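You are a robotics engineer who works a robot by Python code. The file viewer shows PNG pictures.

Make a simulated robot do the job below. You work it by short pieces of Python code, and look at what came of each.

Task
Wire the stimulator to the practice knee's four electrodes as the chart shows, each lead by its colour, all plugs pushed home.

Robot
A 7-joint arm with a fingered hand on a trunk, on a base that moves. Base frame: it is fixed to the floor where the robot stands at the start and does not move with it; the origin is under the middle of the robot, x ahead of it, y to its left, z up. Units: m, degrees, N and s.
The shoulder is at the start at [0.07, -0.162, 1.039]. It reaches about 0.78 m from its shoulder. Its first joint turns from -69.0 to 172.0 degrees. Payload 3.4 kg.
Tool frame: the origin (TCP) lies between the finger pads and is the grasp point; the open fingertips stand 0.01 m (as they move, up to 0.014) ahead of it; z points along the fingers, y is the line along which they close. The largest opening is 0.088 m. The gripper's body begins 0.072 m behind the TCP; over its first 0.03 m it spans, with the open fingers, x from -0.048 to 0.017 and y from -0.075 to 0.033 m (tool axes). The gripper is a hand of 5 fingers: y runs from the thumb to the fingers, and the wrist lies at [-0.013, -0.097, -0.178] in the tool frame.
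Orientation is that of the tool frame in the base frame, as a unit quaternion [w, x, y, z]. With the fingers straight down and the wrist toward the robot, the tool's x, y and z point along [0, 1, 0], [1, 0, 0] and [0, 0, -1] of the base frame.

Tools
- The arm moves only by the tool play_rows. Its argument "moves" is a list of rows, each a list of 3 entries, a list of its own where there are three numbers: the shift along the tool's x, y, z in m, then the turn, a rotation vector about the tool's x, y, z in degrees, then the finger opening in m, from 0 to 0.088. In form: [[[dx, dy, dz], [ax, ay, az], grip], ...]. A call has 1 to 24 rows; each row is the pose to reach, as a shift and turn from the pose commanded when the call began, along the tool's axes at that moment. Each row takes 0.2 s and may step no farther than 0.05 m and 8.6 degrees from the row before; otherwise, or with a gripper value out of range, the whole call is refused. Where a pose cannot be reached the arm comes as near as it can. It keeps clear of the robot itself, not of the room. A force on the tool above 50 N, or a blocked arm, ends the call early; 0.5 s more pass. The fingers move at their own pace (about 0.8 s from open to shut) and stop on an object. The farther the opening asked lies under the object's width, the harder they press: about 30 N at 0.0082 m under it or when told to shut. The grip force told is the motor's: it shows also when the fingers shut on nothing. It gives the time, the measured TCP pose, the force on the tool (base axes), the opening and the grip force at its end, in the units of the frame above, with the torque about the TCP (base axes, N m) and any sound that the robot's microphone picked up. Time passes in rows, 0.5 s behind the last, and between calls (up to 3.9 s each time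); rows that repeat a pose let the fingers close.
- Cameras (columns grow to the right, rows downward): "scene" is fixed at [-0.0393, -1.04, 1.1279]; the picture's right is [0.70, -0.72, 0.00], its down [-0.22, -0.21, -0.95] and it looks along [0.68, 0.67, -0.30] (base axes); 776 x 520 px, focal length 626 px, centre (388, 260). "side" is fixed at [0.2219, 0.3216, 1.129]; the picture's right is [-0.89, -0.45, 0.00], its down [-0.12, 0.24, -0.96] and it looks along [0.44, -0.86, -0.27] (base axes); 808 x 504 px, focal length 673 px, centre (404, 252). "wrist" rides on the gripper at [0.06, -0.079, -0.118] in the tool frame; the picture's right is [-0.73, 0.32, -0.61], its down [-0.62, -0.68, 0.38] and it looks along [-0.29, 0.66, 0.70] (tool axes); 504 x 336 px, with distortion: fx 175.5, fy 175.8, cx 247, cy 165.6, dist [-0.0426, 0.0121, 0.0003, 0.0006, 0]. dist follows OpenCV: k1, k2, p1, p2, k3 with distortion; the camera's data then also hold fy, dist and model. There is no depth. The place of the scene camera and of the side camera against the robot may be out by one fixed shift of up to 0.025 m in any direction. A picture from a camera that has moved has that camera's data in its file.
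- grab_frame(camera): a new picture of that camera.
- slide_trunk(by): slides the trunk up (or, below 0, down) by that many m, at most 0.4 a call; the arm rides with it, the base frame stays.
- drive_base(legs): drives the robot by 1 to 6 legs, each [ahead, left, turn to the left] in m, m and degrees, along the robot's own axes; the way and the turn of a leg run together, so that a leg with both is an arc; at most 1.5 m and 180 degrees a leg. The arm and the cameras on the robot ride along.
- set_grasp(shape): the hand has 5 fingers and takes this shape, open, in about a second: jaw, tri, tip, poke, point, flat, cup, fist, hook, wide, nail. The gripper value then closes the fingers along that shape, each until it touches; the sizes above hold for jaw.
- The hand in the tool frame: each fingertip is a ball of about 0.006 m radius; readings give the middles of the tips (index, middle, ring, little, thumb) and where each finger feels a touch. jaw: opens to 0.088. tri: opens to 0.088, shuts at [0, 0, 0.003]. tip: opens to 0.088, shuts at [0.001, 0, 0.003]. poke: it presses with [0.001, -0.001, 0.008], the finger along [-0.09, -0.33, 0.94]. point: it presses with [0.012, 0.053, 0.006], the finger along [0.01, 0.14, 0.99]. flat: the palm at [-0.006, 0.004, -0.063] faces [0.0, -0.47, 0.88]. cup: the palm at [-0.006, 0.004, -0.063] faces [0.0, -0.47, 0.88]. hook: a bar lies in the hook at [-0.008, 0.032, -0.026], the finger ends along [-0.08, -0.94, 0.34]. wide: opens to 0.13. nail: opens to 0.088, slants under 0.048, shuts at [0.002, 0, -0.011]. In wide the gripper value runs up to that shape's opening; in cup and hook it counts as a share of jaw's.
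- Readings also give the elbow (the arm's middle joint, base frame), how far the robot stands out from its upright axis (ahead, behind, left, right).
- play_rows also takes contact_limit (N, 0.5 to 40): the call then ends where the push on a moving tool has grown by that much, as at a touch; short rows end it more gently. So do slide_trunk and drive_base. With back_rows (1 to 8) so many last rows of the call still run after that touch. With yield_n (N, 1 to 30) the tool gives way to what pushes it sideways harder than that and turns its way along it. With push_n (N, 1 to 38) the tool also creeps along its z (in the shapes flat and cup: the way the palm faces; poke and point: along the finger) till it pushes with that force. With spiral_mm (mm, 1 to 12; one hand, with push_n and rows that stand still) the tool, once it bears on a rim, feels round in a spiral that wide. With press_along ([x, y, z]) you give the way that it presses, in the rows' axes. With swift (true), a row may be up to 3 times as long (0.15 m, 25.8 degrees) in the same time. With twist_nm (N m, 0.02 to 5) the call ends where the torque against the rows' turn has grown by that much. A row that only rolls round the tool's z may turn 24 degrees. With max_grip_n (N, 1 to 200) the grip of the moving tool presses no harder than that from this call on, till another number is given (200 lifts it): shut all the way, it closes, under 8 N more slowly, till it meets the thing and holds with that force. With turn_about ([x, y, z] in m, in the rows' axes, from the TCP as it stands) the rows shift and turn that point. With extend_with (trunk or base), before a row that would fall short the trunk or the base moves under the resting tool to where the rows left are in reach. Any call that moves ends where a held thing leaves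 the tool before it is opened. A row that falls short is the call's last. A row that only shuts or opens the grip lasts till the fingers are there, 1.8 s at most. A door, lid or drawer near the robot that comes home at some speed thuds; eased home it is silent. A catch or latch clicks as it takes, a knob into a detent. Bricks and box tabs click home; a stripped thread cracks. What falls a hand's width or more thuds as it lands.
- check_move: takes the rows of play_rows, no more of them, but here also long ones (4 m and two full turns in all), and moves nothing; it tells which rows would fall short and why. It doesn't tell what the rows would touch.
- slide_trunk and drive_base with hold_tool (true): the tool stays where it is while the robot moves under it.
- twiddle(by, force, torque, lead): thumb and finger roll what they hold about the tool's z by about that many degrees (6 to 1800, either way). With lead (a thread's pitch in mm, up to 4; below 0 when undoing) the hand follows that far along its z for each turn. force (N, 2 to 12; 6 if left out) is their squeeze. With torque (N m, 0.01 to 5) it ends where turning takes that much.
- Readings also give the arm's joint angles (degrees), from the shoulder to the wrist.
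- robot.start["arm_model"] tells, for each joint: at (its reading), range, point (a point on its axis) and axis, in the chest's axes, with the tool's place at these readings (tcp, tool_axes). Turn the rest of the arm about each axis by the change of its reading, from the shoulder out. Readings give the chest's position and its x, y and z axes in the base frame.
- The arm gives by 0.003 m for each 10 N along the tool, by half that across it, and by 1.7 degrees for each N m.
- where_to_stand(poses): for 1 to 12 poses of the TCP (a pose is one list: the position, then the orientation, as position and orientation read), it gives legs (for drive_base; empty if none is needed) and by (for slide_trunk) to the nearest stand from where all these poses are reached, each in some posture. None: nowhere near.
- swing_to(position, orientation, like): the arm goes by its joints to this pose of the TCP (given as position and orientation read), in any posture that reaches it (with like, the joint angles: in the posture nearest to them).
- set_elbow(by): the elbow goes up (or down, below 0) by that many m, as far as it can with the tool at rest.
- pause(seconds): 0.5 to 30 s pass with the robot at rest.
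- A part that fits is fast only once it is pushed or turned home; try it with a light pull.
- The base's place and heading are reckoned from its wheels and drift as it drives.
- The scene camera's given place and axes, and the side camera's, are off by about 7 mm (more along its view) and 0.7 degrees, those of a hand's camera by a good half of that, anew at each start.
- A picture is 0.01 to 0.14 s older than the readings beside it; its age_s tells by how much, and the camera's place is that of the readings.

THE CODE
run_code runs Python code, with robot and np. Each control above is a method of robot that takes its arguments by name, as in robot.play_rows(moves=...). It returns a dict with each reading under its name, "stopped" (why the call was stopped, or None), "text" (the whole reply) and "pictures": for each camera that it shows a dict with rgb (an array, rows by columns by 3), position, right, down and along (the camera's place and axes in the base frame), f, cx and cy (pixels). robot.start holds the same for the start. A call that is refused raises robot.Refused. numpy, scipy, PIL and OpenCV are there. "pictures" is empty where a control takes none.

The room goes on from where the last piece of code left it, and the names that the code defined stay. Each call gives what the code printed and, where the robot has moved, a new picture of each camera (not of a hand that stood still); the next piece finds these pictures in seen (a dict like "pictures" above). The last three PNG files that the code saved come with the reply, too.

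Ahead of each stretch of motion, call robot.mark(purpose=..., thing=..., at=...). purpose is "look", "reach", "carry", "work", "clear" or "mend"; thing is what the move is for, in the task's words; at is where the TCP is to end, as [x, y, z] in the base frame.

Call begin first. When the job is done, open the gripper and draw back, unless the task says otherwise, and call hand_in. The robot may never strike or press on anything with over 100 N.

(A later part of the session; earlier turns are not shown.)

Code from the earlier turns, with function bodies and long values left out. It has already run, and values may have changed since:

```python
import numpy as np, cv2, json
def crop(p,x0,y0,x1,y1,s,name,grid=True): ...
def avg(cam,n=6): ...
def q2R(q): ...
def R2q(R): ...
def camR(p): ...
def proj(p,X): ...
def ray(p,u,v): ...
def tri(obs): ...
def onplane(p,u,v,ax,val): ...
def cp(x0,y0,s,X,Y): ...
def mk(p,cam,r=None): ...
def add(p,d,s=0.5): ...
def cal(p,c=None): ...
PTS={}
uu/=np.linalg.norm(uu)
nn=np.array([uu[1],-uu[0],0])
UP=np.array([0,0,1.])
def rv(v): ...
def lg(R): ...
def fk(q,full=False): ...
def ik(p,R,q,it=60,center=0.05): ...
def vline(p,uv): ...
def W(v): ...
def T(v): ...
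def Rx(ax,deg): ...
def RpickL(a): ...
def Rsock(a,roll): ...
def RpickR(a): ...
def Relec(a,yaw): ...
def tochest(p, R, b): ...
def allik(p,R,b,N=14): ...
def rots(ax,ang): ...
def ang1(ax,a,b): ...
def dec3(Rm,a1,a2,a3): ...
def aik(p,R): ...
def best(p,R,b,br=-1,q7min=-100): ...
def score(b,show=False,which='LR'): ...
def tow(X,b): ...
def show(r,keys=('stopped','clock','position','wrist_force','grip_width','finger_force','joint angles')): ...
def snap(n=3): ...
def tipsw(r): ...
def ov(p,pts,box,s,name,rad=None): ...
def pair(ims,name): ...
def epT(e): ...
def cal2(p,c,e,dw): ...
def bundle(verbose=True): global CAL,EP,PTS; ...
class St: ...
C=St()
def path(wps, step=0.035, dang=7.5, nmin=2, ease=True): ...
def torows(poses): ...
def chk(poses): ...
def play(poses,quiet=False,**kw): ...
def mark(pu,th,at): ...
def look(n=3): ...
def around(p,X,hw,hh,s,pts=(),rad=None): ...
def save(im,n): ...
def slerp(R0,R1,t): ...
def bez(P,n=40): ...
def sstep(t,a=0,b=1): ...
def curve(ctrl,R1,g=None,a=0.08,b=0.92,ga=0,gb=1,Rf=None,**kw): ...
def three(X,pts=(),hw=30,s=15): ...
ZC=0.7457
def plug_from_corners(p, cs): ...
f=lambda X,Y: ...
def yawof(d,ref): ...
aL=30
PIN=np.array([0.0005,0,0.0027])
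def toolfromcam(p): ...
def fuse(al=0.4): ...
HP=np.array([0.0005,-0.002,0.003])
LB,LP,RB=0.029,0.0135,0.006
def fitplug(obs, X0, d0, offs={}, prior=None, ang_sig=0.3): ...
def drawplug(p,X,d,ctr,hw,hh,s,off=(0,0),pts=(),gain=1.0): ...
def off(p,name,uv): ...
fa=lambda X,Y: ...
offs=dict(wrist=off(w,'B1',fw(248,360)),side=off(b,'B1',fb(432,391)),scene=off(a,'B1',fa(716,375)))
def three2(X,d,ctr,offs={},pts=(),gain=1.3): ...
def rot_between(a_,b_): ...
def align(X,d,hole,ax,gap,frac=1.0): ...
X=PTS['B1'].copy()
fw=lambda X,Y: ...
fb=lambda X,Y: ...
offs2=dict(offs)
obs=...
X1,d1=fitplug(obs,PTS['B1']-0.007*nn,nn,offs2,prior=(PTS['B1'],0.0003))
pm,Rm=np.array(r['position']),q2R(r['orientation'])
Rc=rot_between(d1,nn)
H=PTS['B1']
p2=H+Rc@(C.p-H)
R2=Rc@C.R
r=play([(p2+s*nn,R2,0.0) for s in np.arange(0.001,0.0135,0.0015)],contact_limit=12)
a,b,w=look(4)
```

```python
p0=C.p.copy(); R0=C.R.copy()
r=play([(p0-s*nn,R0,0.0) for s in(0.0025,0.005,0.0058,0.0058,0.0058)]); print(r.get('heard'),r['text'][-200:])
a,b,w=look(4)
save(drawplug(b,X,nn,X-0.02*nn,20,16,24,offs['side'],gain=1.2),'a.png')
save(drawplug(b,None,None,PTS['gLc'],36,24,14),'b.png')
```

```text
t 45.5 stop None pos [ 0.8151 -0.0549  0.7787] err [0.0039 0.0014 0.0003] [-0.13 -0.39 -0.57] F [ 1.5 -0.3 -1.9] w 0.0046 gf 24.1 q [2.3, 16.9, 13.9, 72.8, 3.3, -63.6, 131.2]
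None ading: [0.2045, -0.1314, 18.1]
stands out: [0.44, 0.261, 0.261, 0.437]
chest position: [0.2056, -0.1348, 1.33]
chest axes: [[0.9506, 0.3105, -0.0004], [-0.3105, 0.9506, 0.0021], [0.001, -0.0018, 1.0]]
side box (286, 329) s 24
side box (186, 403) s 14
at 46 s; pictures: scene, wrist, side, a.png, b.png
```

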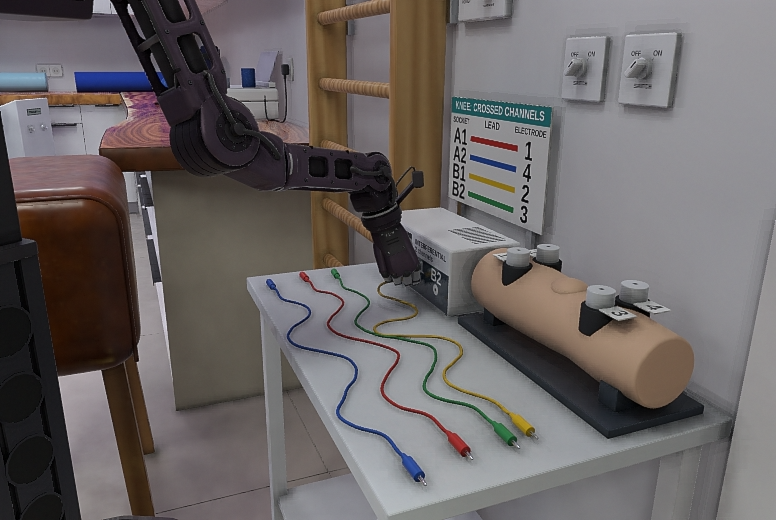

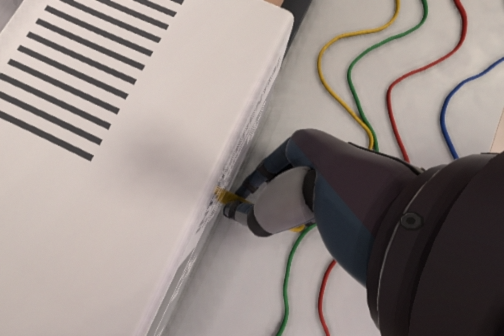

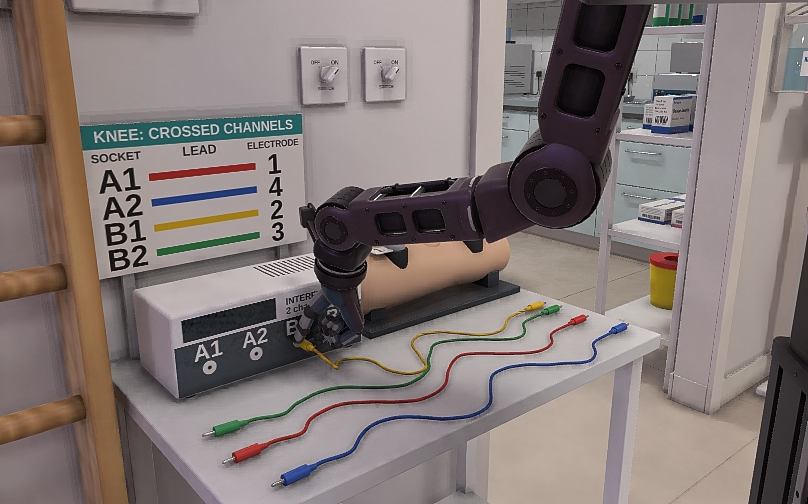

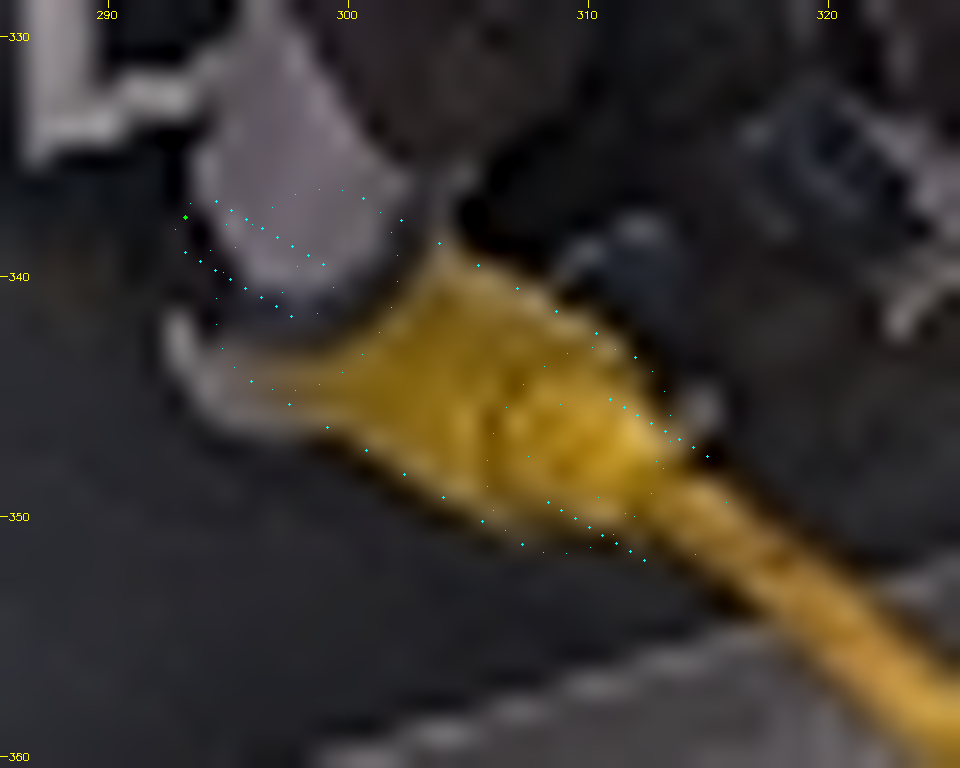

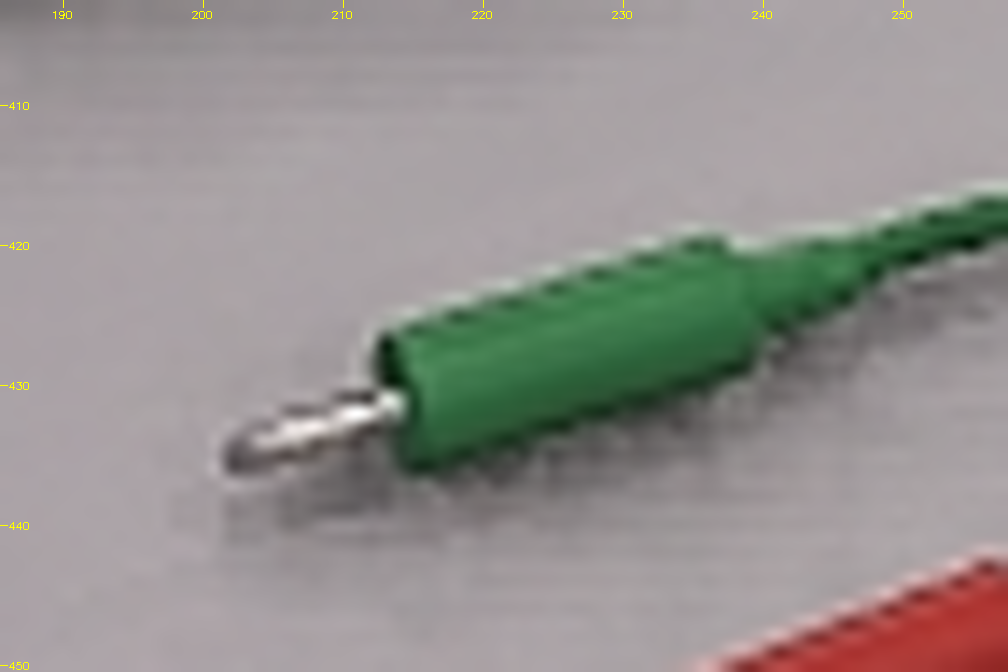

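```python
def lying(p,tip,face,rear):
    t_,f_,r_=[onplane(cal(p),*c,2,ZC) for c in(tip,face,rear)]
    d=t_-r_; d/=np.linalg.norm(d); c=((f_+r_)/2*2+(t_-d*(LP+LB/2)))/3
    print('centre',T(c),'dir',T(d),'len',np.linalg.norm(f_-r_),np.linalg.norm(t_-f_)); return c,d
fb=lambda X,Y:cp(186,403,14,X,Y)
cg_,dg_=lying(b,fb(220,462),fb(398,402),fb(738,303))
def rel_and_go(pg,Rg,thing0,thing1,zarc=0.05,stop_h=0.004,out=None):
    out=-C.R[:,2] if out is None else out
    mark('clear',thing0,C.p+0.025*out)
    R0=C.R.copy(); p0=C.p.copy()
    play([(p0,R0,0.031)],quiet=True)
    mark('reach',thing1,pg)
    s1=[(p0+0.008*out,R0,0.031),(p0+0.022*out,R0,0.031)]
    Cp=C.p; C.p=s1[-1][0]
    s2=curve([C.p+0.03*out+zarc*0.3*UP,pg+(zarc+0.04)*UP,pg+0.03*UP,pg+stop_h*UP],Rg,g=0.031,a=0.0,b=0.75)
    C.p=Cp
    t=robot.check_move(moves=torows((s1+s2)[:24]))['text'].split('\n')[0]; print(len(s1+s2),t)
    assert t.startswith('every row')
    return play(s1+s2)
Rg=Rx(UP,yawof(dg_,uu))@RpickL(aL); pg=cg_+0.001*dg_-Rg@PIN; pg[2]=0.7505
C.p=C.p+0.002*nn
r=rel_and_go(pg,Rg,'yellow plug in B1','green lead, stimulator-end plug',stop_h=0.006); fuse(0.7); print(r['fingertips'])
a,b,w=look(); t=tipsw(C.r)
save(drawplug(w,cg_+LB/2*dg_,dg_,cg_,40,32,12,pts=t[[0,4]]),'a.png')
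save(drawplug(b,PTS['B1'],nn,PTS['B1']-0.02*nn,30,22,16,offs['side'],gain=1.2),'b.png')
save(drawplug(a,PTS['B1'],nn,PTS['B1']-0.02*nn,24,16,20,offs['scene'],gain=1.2),'c.png')
```

```text
centre [0.7297 0.102  0.7457] dir [0.0891 0.996  0.    ] len 0.027976875122484444 0.01463438114410629
17 every row is in reach
t 51.0 stop None pos [0.7327 0.1022 0.7549] err [ 0.0031  0.0009 -0.0016] [ 0.25 -0.29 -0.22] F [-0.3  0.4 -0.5] w 0.0328 gf 0.0 q [0.2, 19.5, -20.0, 71.3, -21.4, -28.8, 100.1]
[[-0.0004, 0.022, 0.0026], [-0.008, -0.0034, -0.0403], [-0.0214, -0.0059, -0.0465], [-0.0301, -0.0064, -0.0518], [0.0011, -0.0235, 0.0023]]
wrist box (201, 178) s 12
side box (276, 323) s 16
scene box (384, 263) s 20
at 51 s; pictures: scene, wrist, side, a.png, b.png, c.png
```

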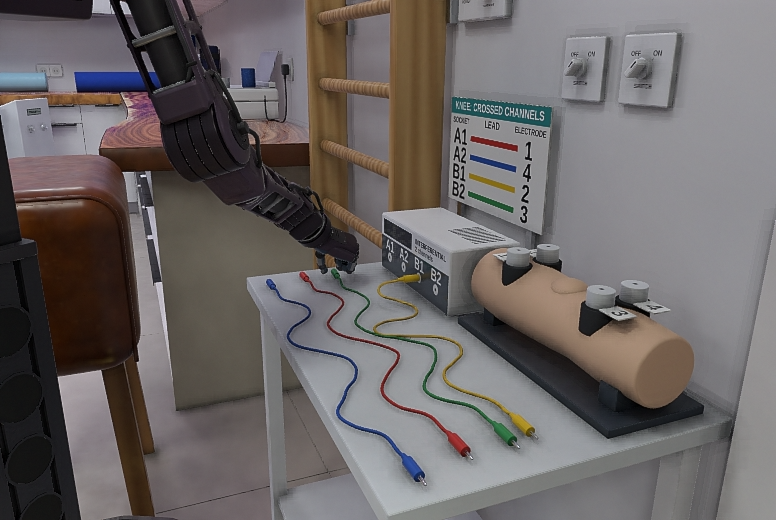

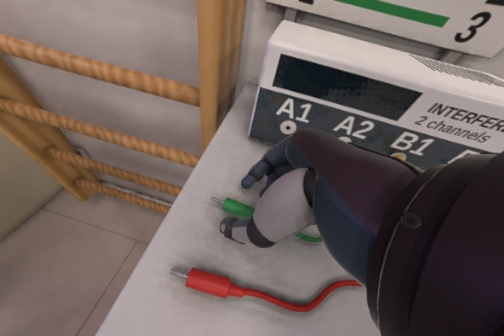

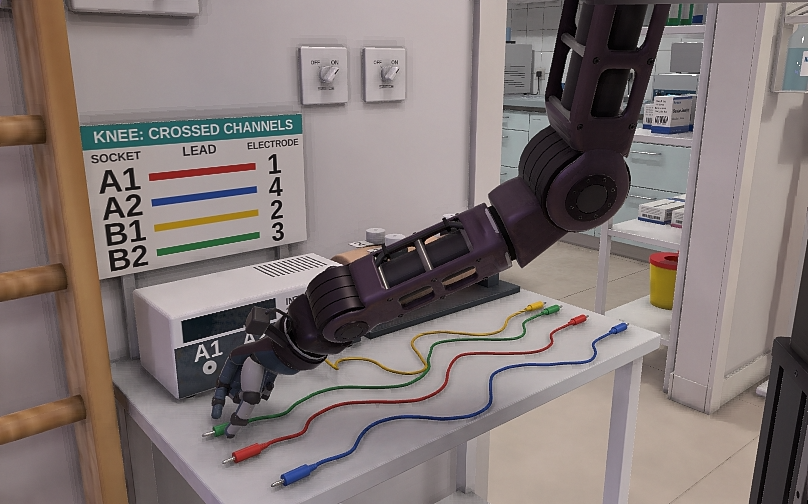

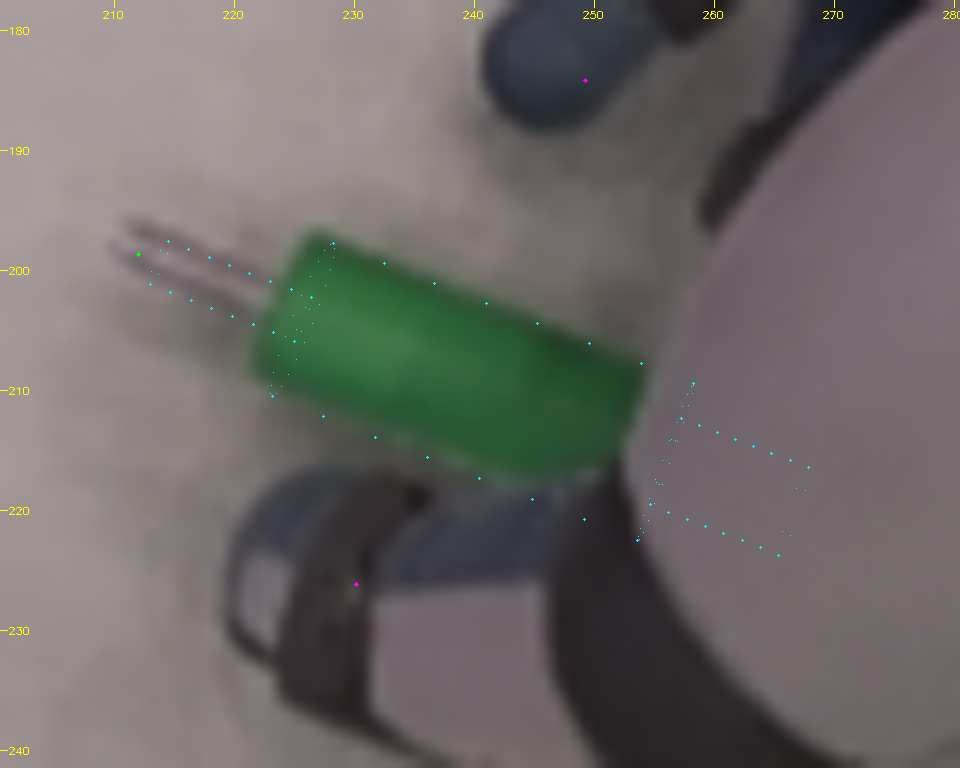

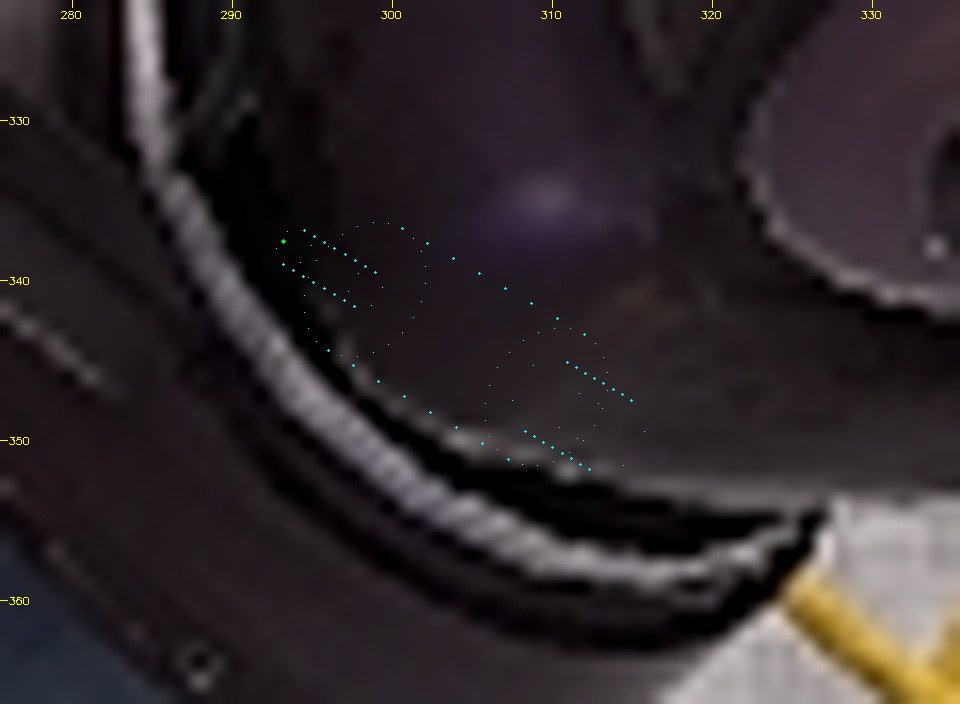

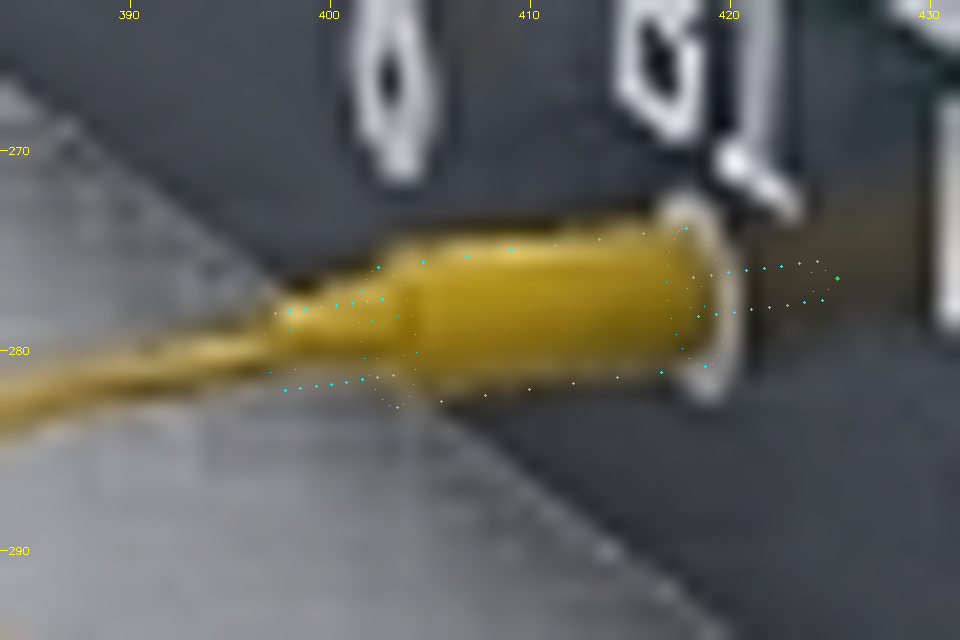

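```python
def grasp(pg,Rg,zpress):
    q=pg.copy(); q[2]=zpress; p0=C.p.copy()
    m=q.copy(); m[2]=max(zpress+0.003,(p0[2]+zpress)/2)
    r=play([(m,Rg,0.027),(q,Rg,0.027)]); print(r['fingertips'][0],r['fingertips'][4],r.get('touch'))
    return r
def shut(n=8):
    r=play([(C.p,C.R,0.0)],max_grip_n=n); print(r['fingertips'][0],r['fingertips'][4],r.get('touch')); return r
pg=pg+0.0012*dg_+0.0005*nn
r=grasp(pg,Rg,0.7485)
Fz=r['wrist_force'][2]
if 1.5<Fz<8: r=shut()
a,b,w=look(); t=tipsw(C.r)
pair([around(w,t[0],35,35,10,t[[0,4]],0.006),around(b,t[0],35,35,10,t[[0,4]],0.006)],'a.png')
```

```text
t 52.0 stop None pos [0.7294 0.1028 0.7512] err [-0.0008  0.0003  0.0027] [-0.27 -0.15 -0.41] F [0.7 0.7 0.8] w 0.028 gf 0.0 q [0.7, 18.7, -19.8, 69.5, -22.2, -28.1, 100.3]
[-0.0004, 0.019, 0.003] [0.0001, -0.0202, 0.0019] [None, None, None, None, [-0.0033, -0.0212, 0.0093]]
wrist box (211, 152) s 10
side box (184, 384) s 10
at 52 s; pictures: scene, wrist, side, a.png
```

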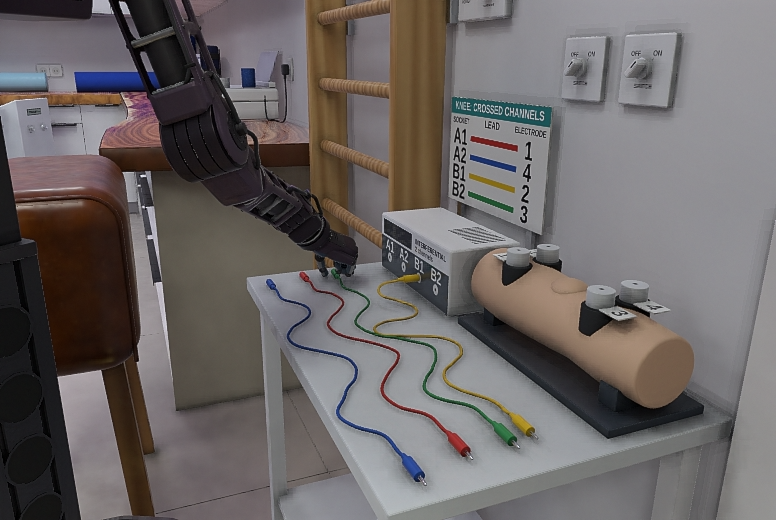

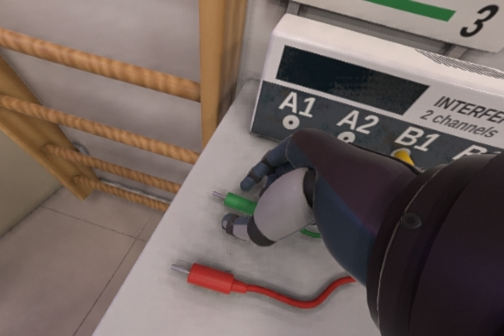

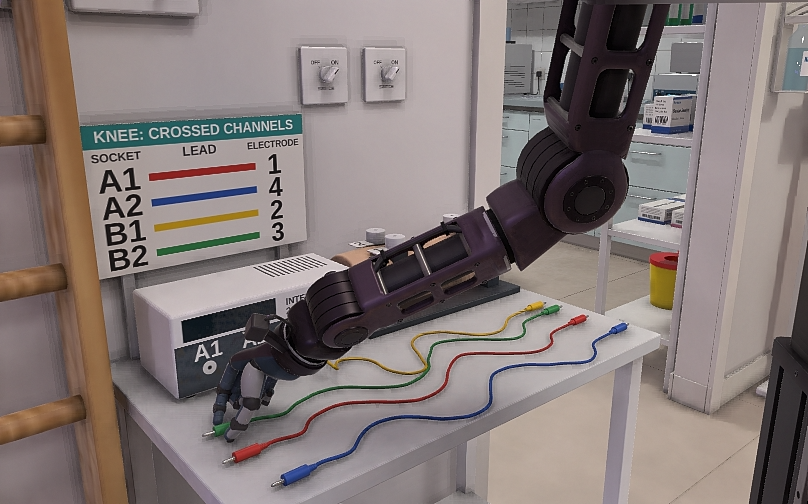

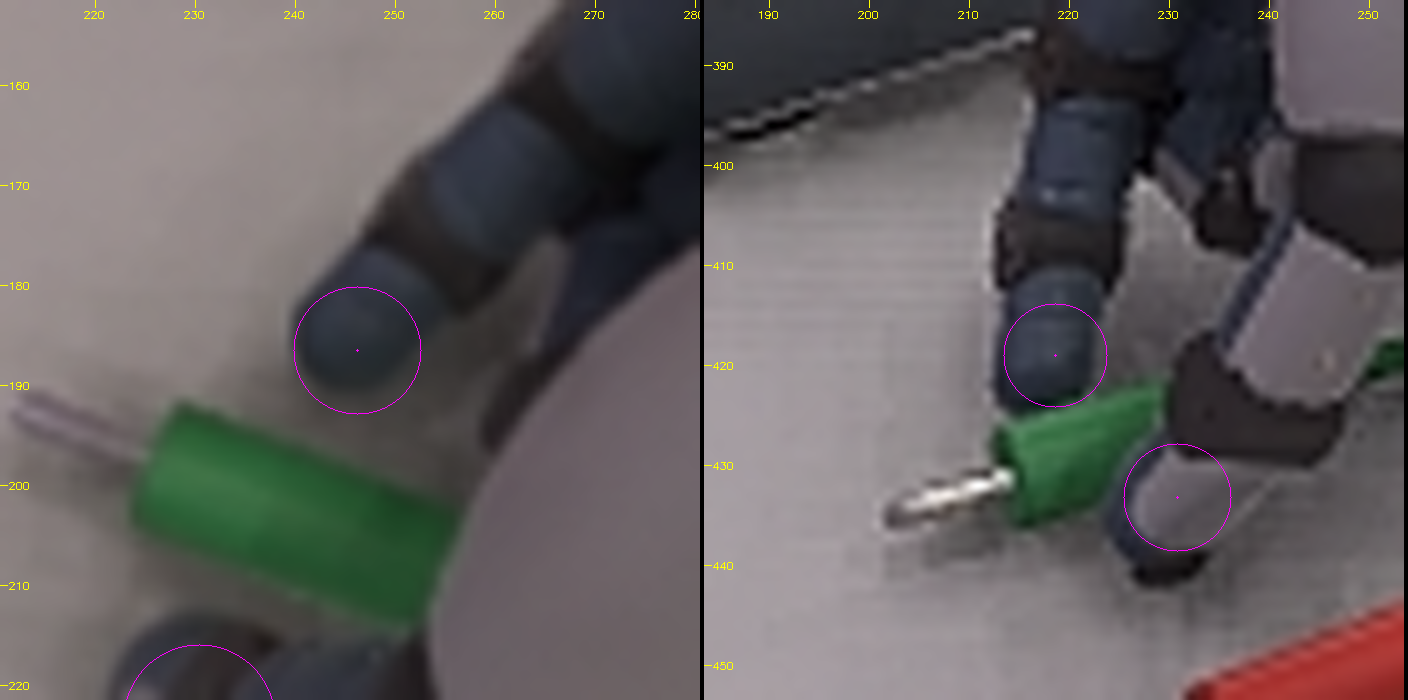

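```python
q=C.p-0.0015*UP
r=play([(q,Rg,0.027),(q,Rg,0.0)],max_grip_n=8); print(r['fingertips'][0],r['fingertips'][4],r.get('touch'))
def holding(r):
    t=r.get('touch'); return bool(t) and t[0] is not None and t[4] is not None and r['finger_force']>2.5
def carry_sock(name,thing,roll,gap=0.006,yaw=3,pitch=0,zarc=0.035):
    Rs=Rx(UP,yaw)@Rsock(aL+pitch,roll); ph=PTS[name]-(0.027+gap)*nn-Rs@HP
    mark('carry',thing,ph)
    p0=C.p.copy(); R0=C.R.copy()
    s1=[(p0+h*UP,R0,0.0) for h in(0.005,0.013)]
    C.p=s1[-1][0]; mid=ph-0.05*nn+zarc*UP+0.1*((p0-ph)@uu)*uu
    s2=curve([C.p+(0.03+zarc)*UP,mid,ph],Rs,a=0.05); C.p=p0
    t=robot.check_move(moves=torows((s1+s2)[:24]))['text'].split('\n')[0]; print(len(s1+s2),t); assert t.startswith('every row')
    r=play(s1+s2,max_grip_n=20); print(r['fingertips'][0],r['fingertips'][4],r.get('touch')); return r
print(holding(r))
a,b,w=look(); t=tipsw(C.r)
pair([around(w,t[0],35,35,10,t[[0,4]],0.006),around(b,t[0],35,35,10,t[[0,4]],0.006)],'a.png')
```

```text
t 53.3 stop None pos [0.7312 0.1034 0.7503] err [0.001  0.0009 0.0033] [-0.22 -0.32 -0.4 ] F [ 1.9 -0.4  6.4] w 0.0059 gf 6.9 q [0.8, 18.7, -19.8, 69.2, -22.3, -27.9, 100.3]
[0.0012, 0.0096, 0.0044] [0.0004, -0.0114, 0.0026] [[-0.0031, 0.0097, 0.0083], None, None, None, [-0.0015, -0.0093, 0.0056]]
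True
wrist box (205, 157) s 10
side box (184, 389) s 10
at 53 s; pictures: scene, wrist, side, a.png
```

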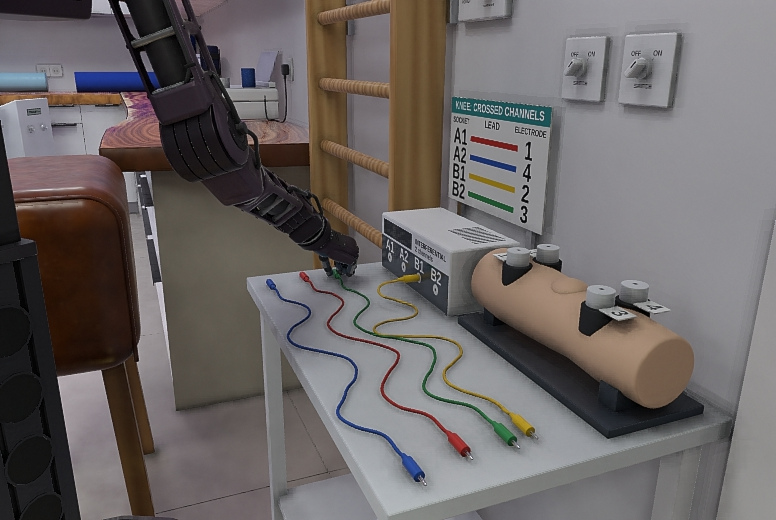

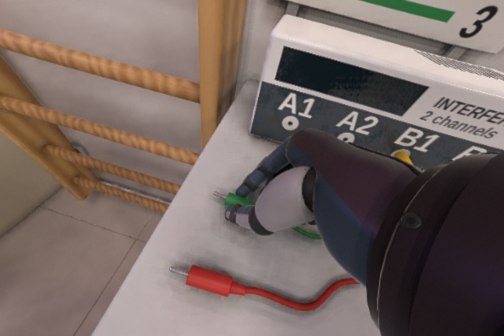

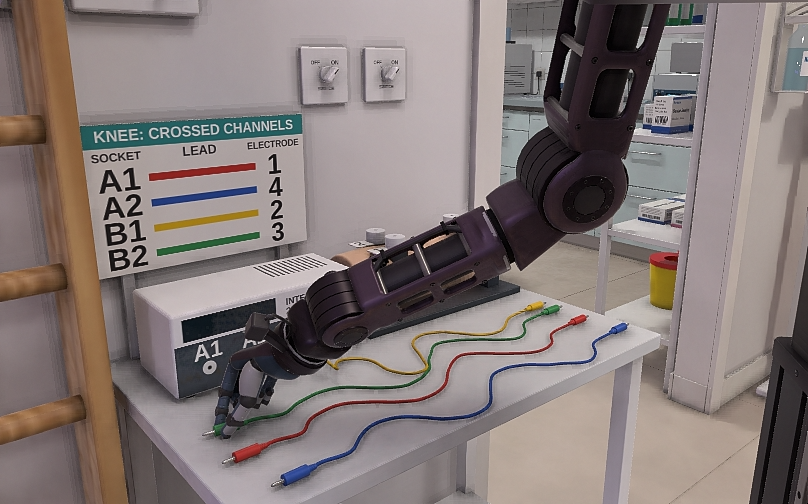

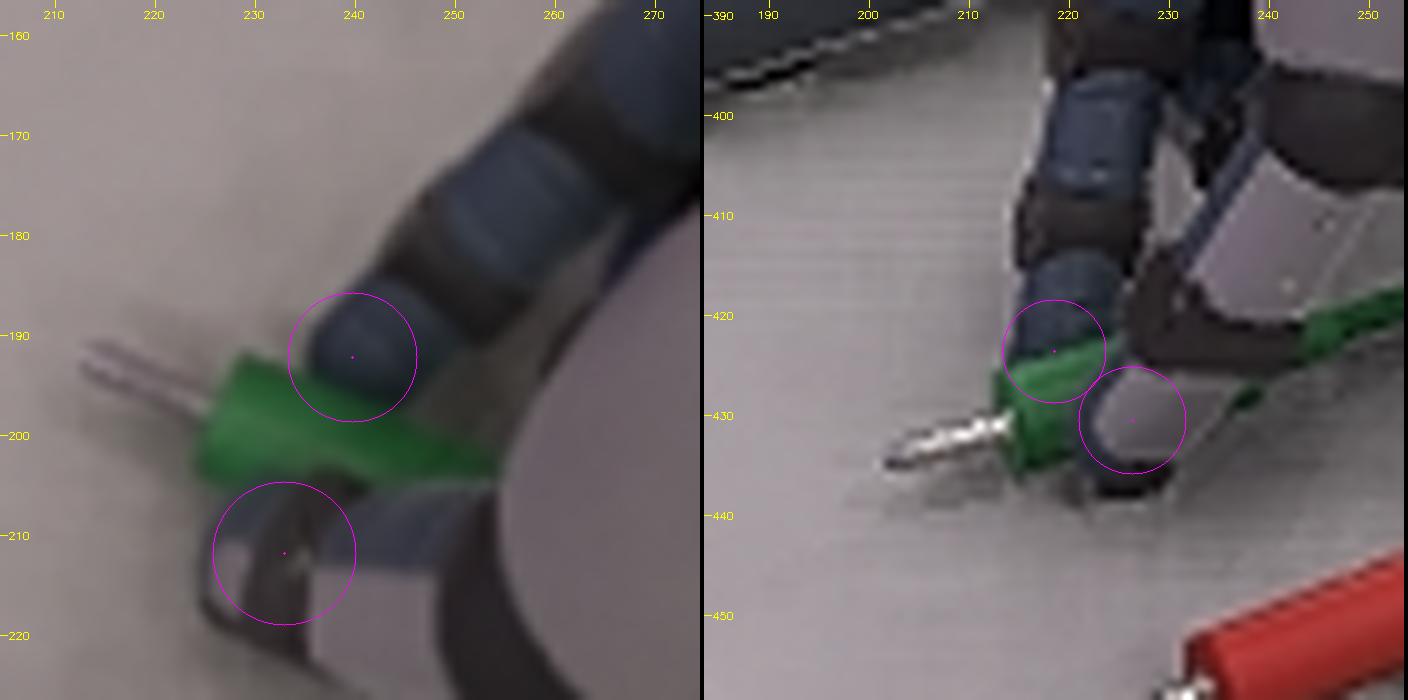

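```python
def carry_sock(name,thing,roll,gap=0.006,yaw=3,pitch=-2,zarc=0.035,ahead=0.027):
    Rs=Rx(UP,yaw)@Rsock(aL+pitch,roll); ph=PTS[name]-(ahead+gap)*nn-Rs@HP
    mark('carry',thing,ph)
    p0=C.p.copy(); R0=C.R.copy()
    s1=[(p0+h*UP,R0,0.0) for h in(0.005,0.012,0.02)]
    r=play(s1,max_grip_n=10); print(r['fingertips'][0],r['fingertips'][4],r.get('touch'))
    if not holding(r): return r
    fuse(0.7)
    mid=ph-0.05*nn+zarc*UP+0.1*((p0-ph)@uu)*uu
    s2=curve([C.p+(0.025+zarc)*UP,mid,ph],Rs,a=0.03)
    t=robot.check_move(moves=torows(s2[:24]))['text'].split('\n')[0]; print(len(s2),t); assert t.startswith('every row')
    r=play(s2,max_grip_n=24); print(r['fingertips'][0],r['fingertips'][4],r.get('touch')); fuse(0.5); return r
HP=np.array([0.001,-0.001,0.003])
r=carry_sock('B2','green plug to socket B2',35,ahead=0.0245)
a,b,w=look(4)
def raw3(ctr,pts,gain=1.4):
    global fw,fb,fa
    out=[]
    for p,hw,hh,s,nm in((w,32,24,16,'a.png'),(b,24,19,22,'b.png'),(a,22,15,24,'c.png')):
        u,v=proj(cal(p),ctr)[0]; H,Wd=p['rgb'].shape[:2]; x0=int(np.clip(round(u)-hw,0,Wd-2*hw)); y0=int(np.clip(round(v)-hh,0,H-2*hh))
        save(drawplug(p,None,None,ctr,hw,hh,s,pts=pts,gain=gain),nm); out.append(lambda X,Y,x0=x0,y0=y0,s=s:cp(x0,y0,s,X,Y))
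    fw,fb,fa=out
raw3(PTS['B2']-0.022*nn,[PTS['B2']])
```

```text
t 54.5 stop None pos [0.7294 0.1014 0.7669] err [-0.0008 -0.0011 -0.0001] [-0.19 -0.08 -0.33] F [0.1 0.6 0.3] w 0.0097 gf 4.5 q [-0.7, 20.6, -20.4, 75.5, -18.9, -32.3, 98.3]
[0.0009, 0.0084, 0.0037] [0.0011, -0.0111, 0.0024] [[0.0009, 0.005, 0.0033], None, None, None, [0.0016, -0.0077, 0.0026]]
14 every row is in reach
t 57.8 stop None pos [ 0.7993 -0.1212  0.7775] err [ 0.0008 -0.0006  0.0013] [-0.11 -0.44 -0.29] F [1.3 0.3 0.7] w 0.0075 gf 11.1 q [-7.4, 18.6, 19.6, 78.0, 7.2, -58.2, 127.8]
[0.0009, 0.0084, 0.0037] [0.0011, -0.0111, 0.0024] [[0.0011, 0.005, 0.0031], None, None, None, [0.0008, -0.0067, 0.0017]]
wrist box (198, 175) s 16
side box (322, 315) s 22
scene box (401, 276) s 24
at 58 s; pictures: scene, wrist, side, a.png, b.png, c.png
```

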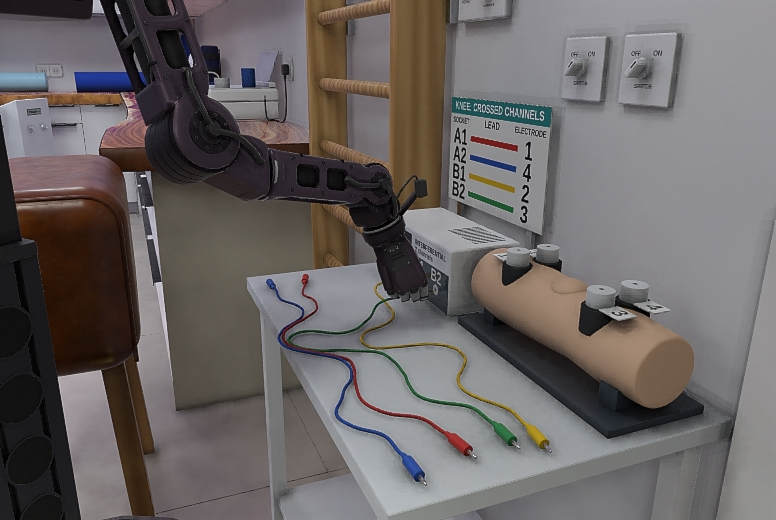

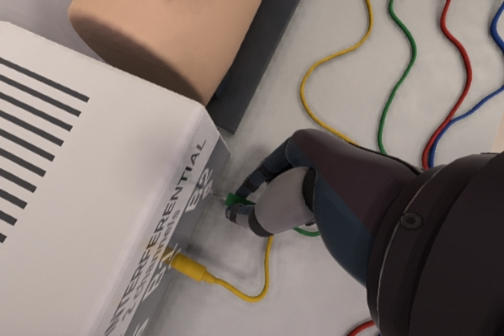

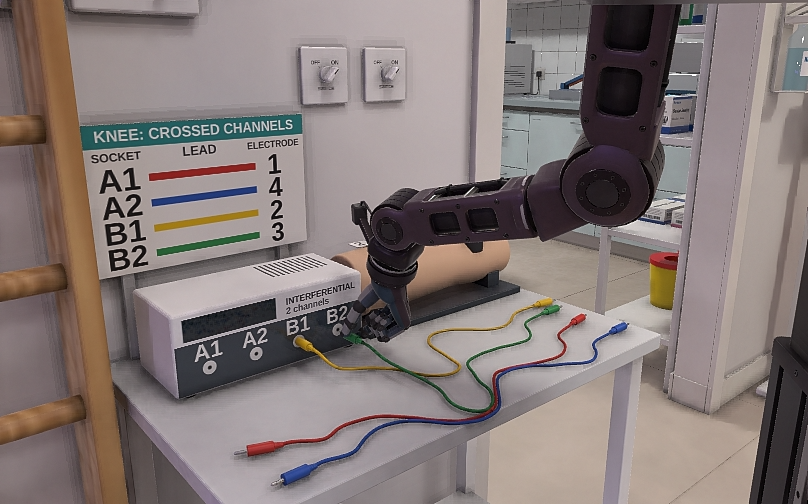

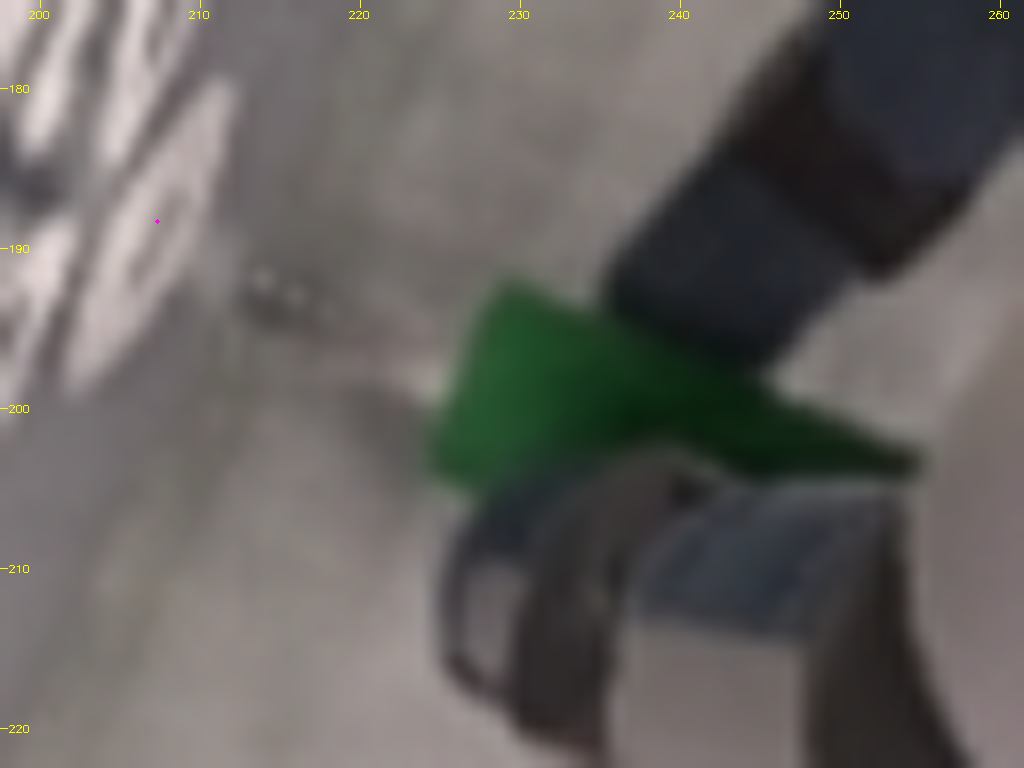

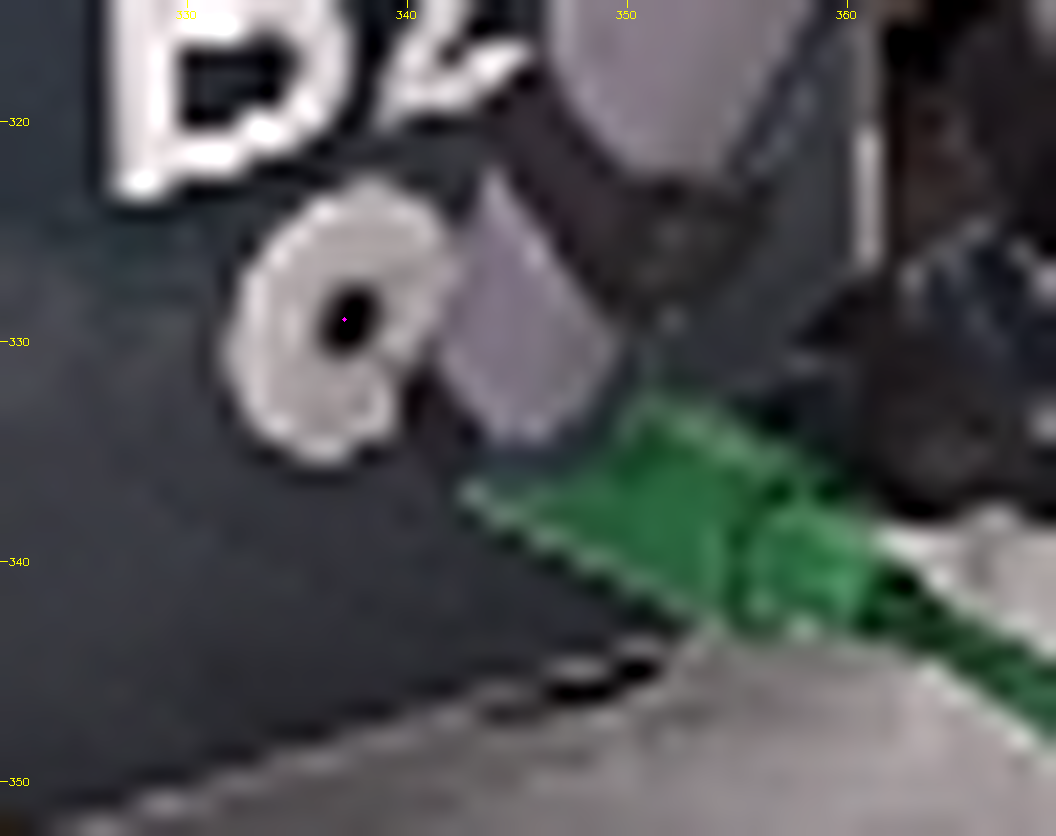

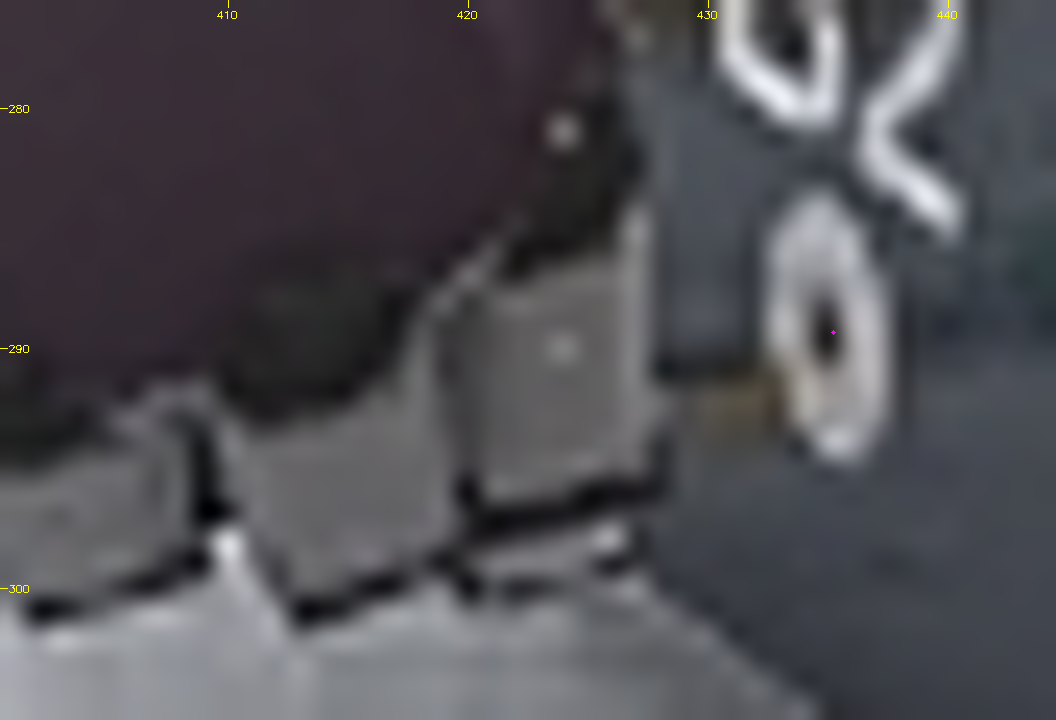

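```python
def pinchw(r):
    t=r['touch']; pm,Rm=np.array(r['position']),q2R(r['orientation']); return pm+Rm@((np.array(t[0])+np.array(t[4]))/2)
H=PTS['B2']
offs=dict(wrist=off(w,'B2',fw(152,237)),side=off(b,'B2',fb(347,321)),scene=off(a,'B2',fa(828,332))); print(offs)
obs=[(w,LP,fw(240,283),0.6),(w,0,fw(470,372),0.4),(w,'edge',fw(570,300),0.3),(w,'edge',fw(900,447),0.3),(a,'line',fa(700,386),0.5),
 (b,-LB,fb(778,545),0.6),(b,'edge',fb(500,532),0.3),(b,'edge',fb(680,622),0.3),(b,'edge',fb(690,402),0.3),(b,'edge',fb(790,450),0.3)]
X,d=fitplug(obs,H-0.02*nn,nn,offs,prior=(pinchw(r),0.0015))
print('tip-hole',T(X+LP*d-H),'dir',T(d),'pinch behind face',(X-pinchw(r))@d)
three2(X,d,X,offs,[H])
```

```text
{'wrist': array([-0.3431,  1.0236]), 'side': array([0.1415, 0.0849]), 'scene': array([-0.2217,  0.0076])}
res [ 0.8 -0.8 -0.8  0.4  0.2  0.2  0.3  1.   0.9  0.2  1.3  0.6 -0.  -0.  -0.3  2.1] sig [0.0003 0.0002 0.0004 0.0155 0.0189]
tip-hole [-0.0053 -0.0001 -0.0025] dir [ 0.9991  0.0214 -0.0368] pinch behind face 0.011318361717500763
wrist box (191, 171) s 14
side box (319, 312) s 18
scene box (401, 274) s 20
at 58 s; pictures: a.png, b.png, c.png
```

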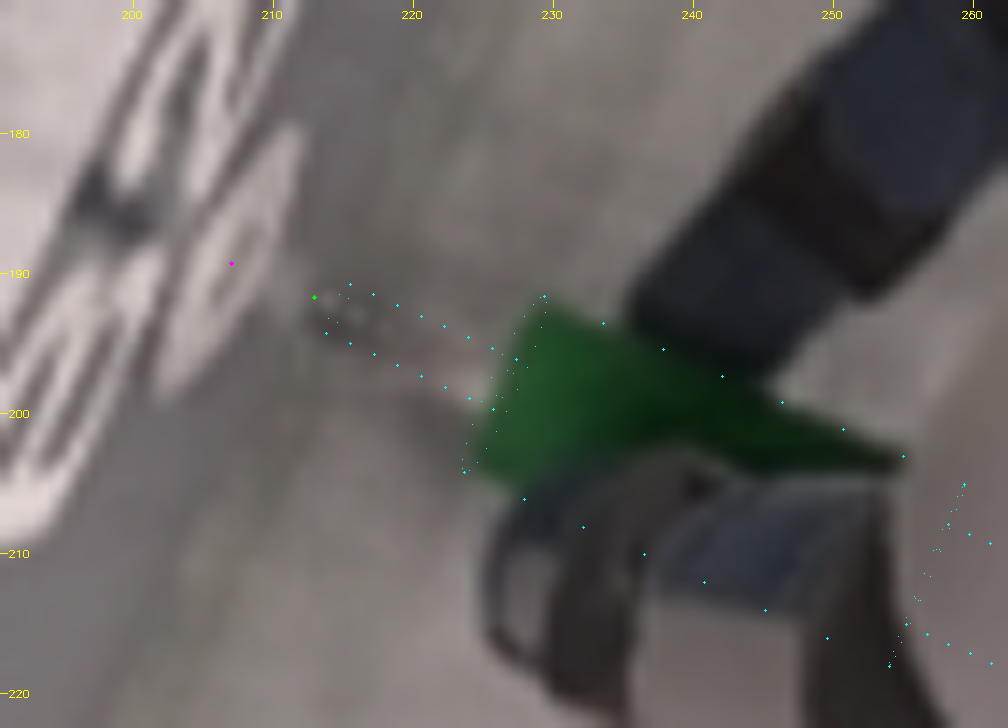

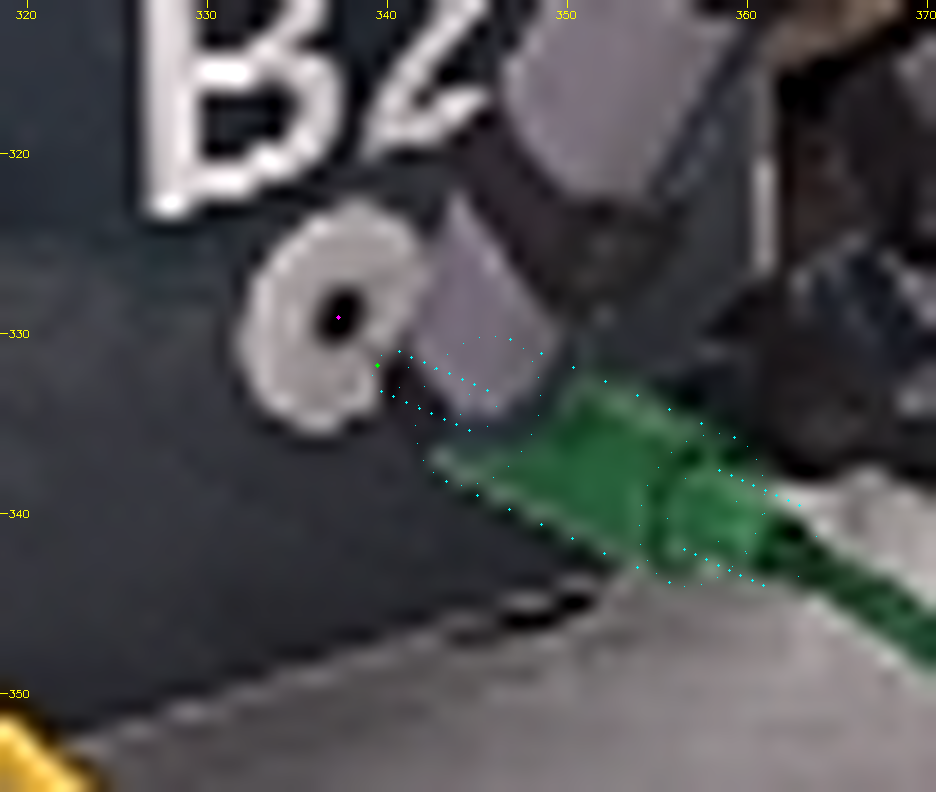

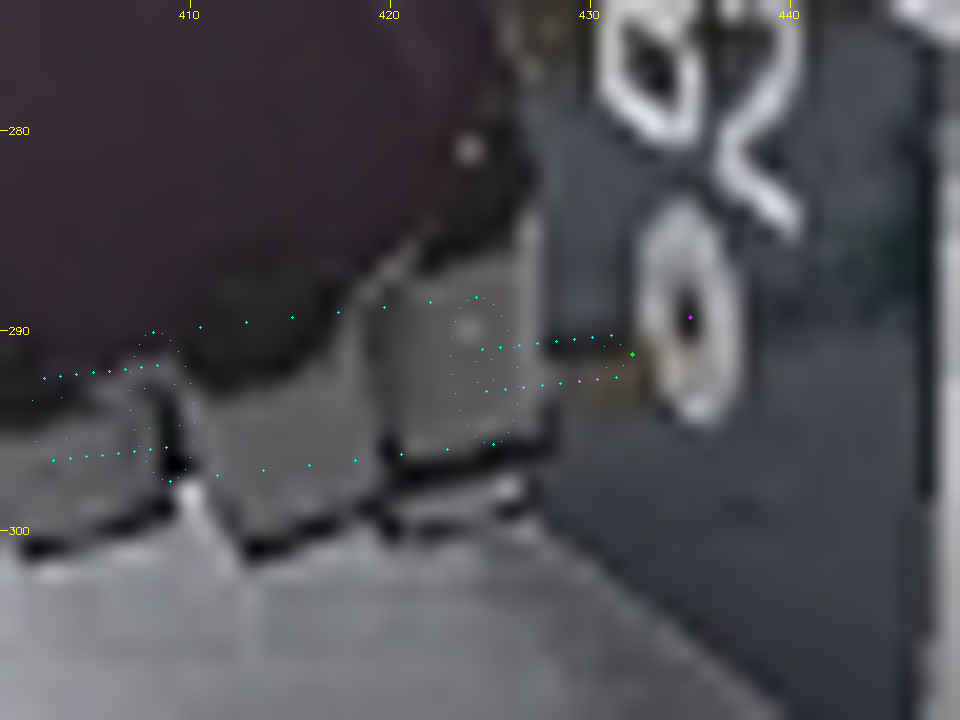

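```python
axL=nn*np.cos(0.015)-UP*np.sin(0.015)
p1,R1=align(X,d,H+0.0002*UP,axL,0.002)
mark('work','green plug into socket B2',p1+0.0155*nn)
r=play(path([(p1,R1,0.0)],dang=3,step=0.005))
a,b,w=look(4)
X=H+0.0002*UP-(0.002+LP)*axL; d=axL.copy()
three2(X,d,X,offs,[H])
```

```text
t 58.7 stop None pos [ 0.802  -0.1194  0.7796] err [-0.      0.0008  0.0006] [0.14 0.03 0.22] F [-0.   0.3  0.4] w 0.0075 gf 10.9 q [-7.2, 18.0, 20.0, 78.3, 5.9, -57.7, 129.0]
wrist box (191, 170) s 14
side box (317, 310) s 18
scene box (403, 272) s 20
at 59 s; pictures: scene, wrist, side, a.png, b.png, c.png
```

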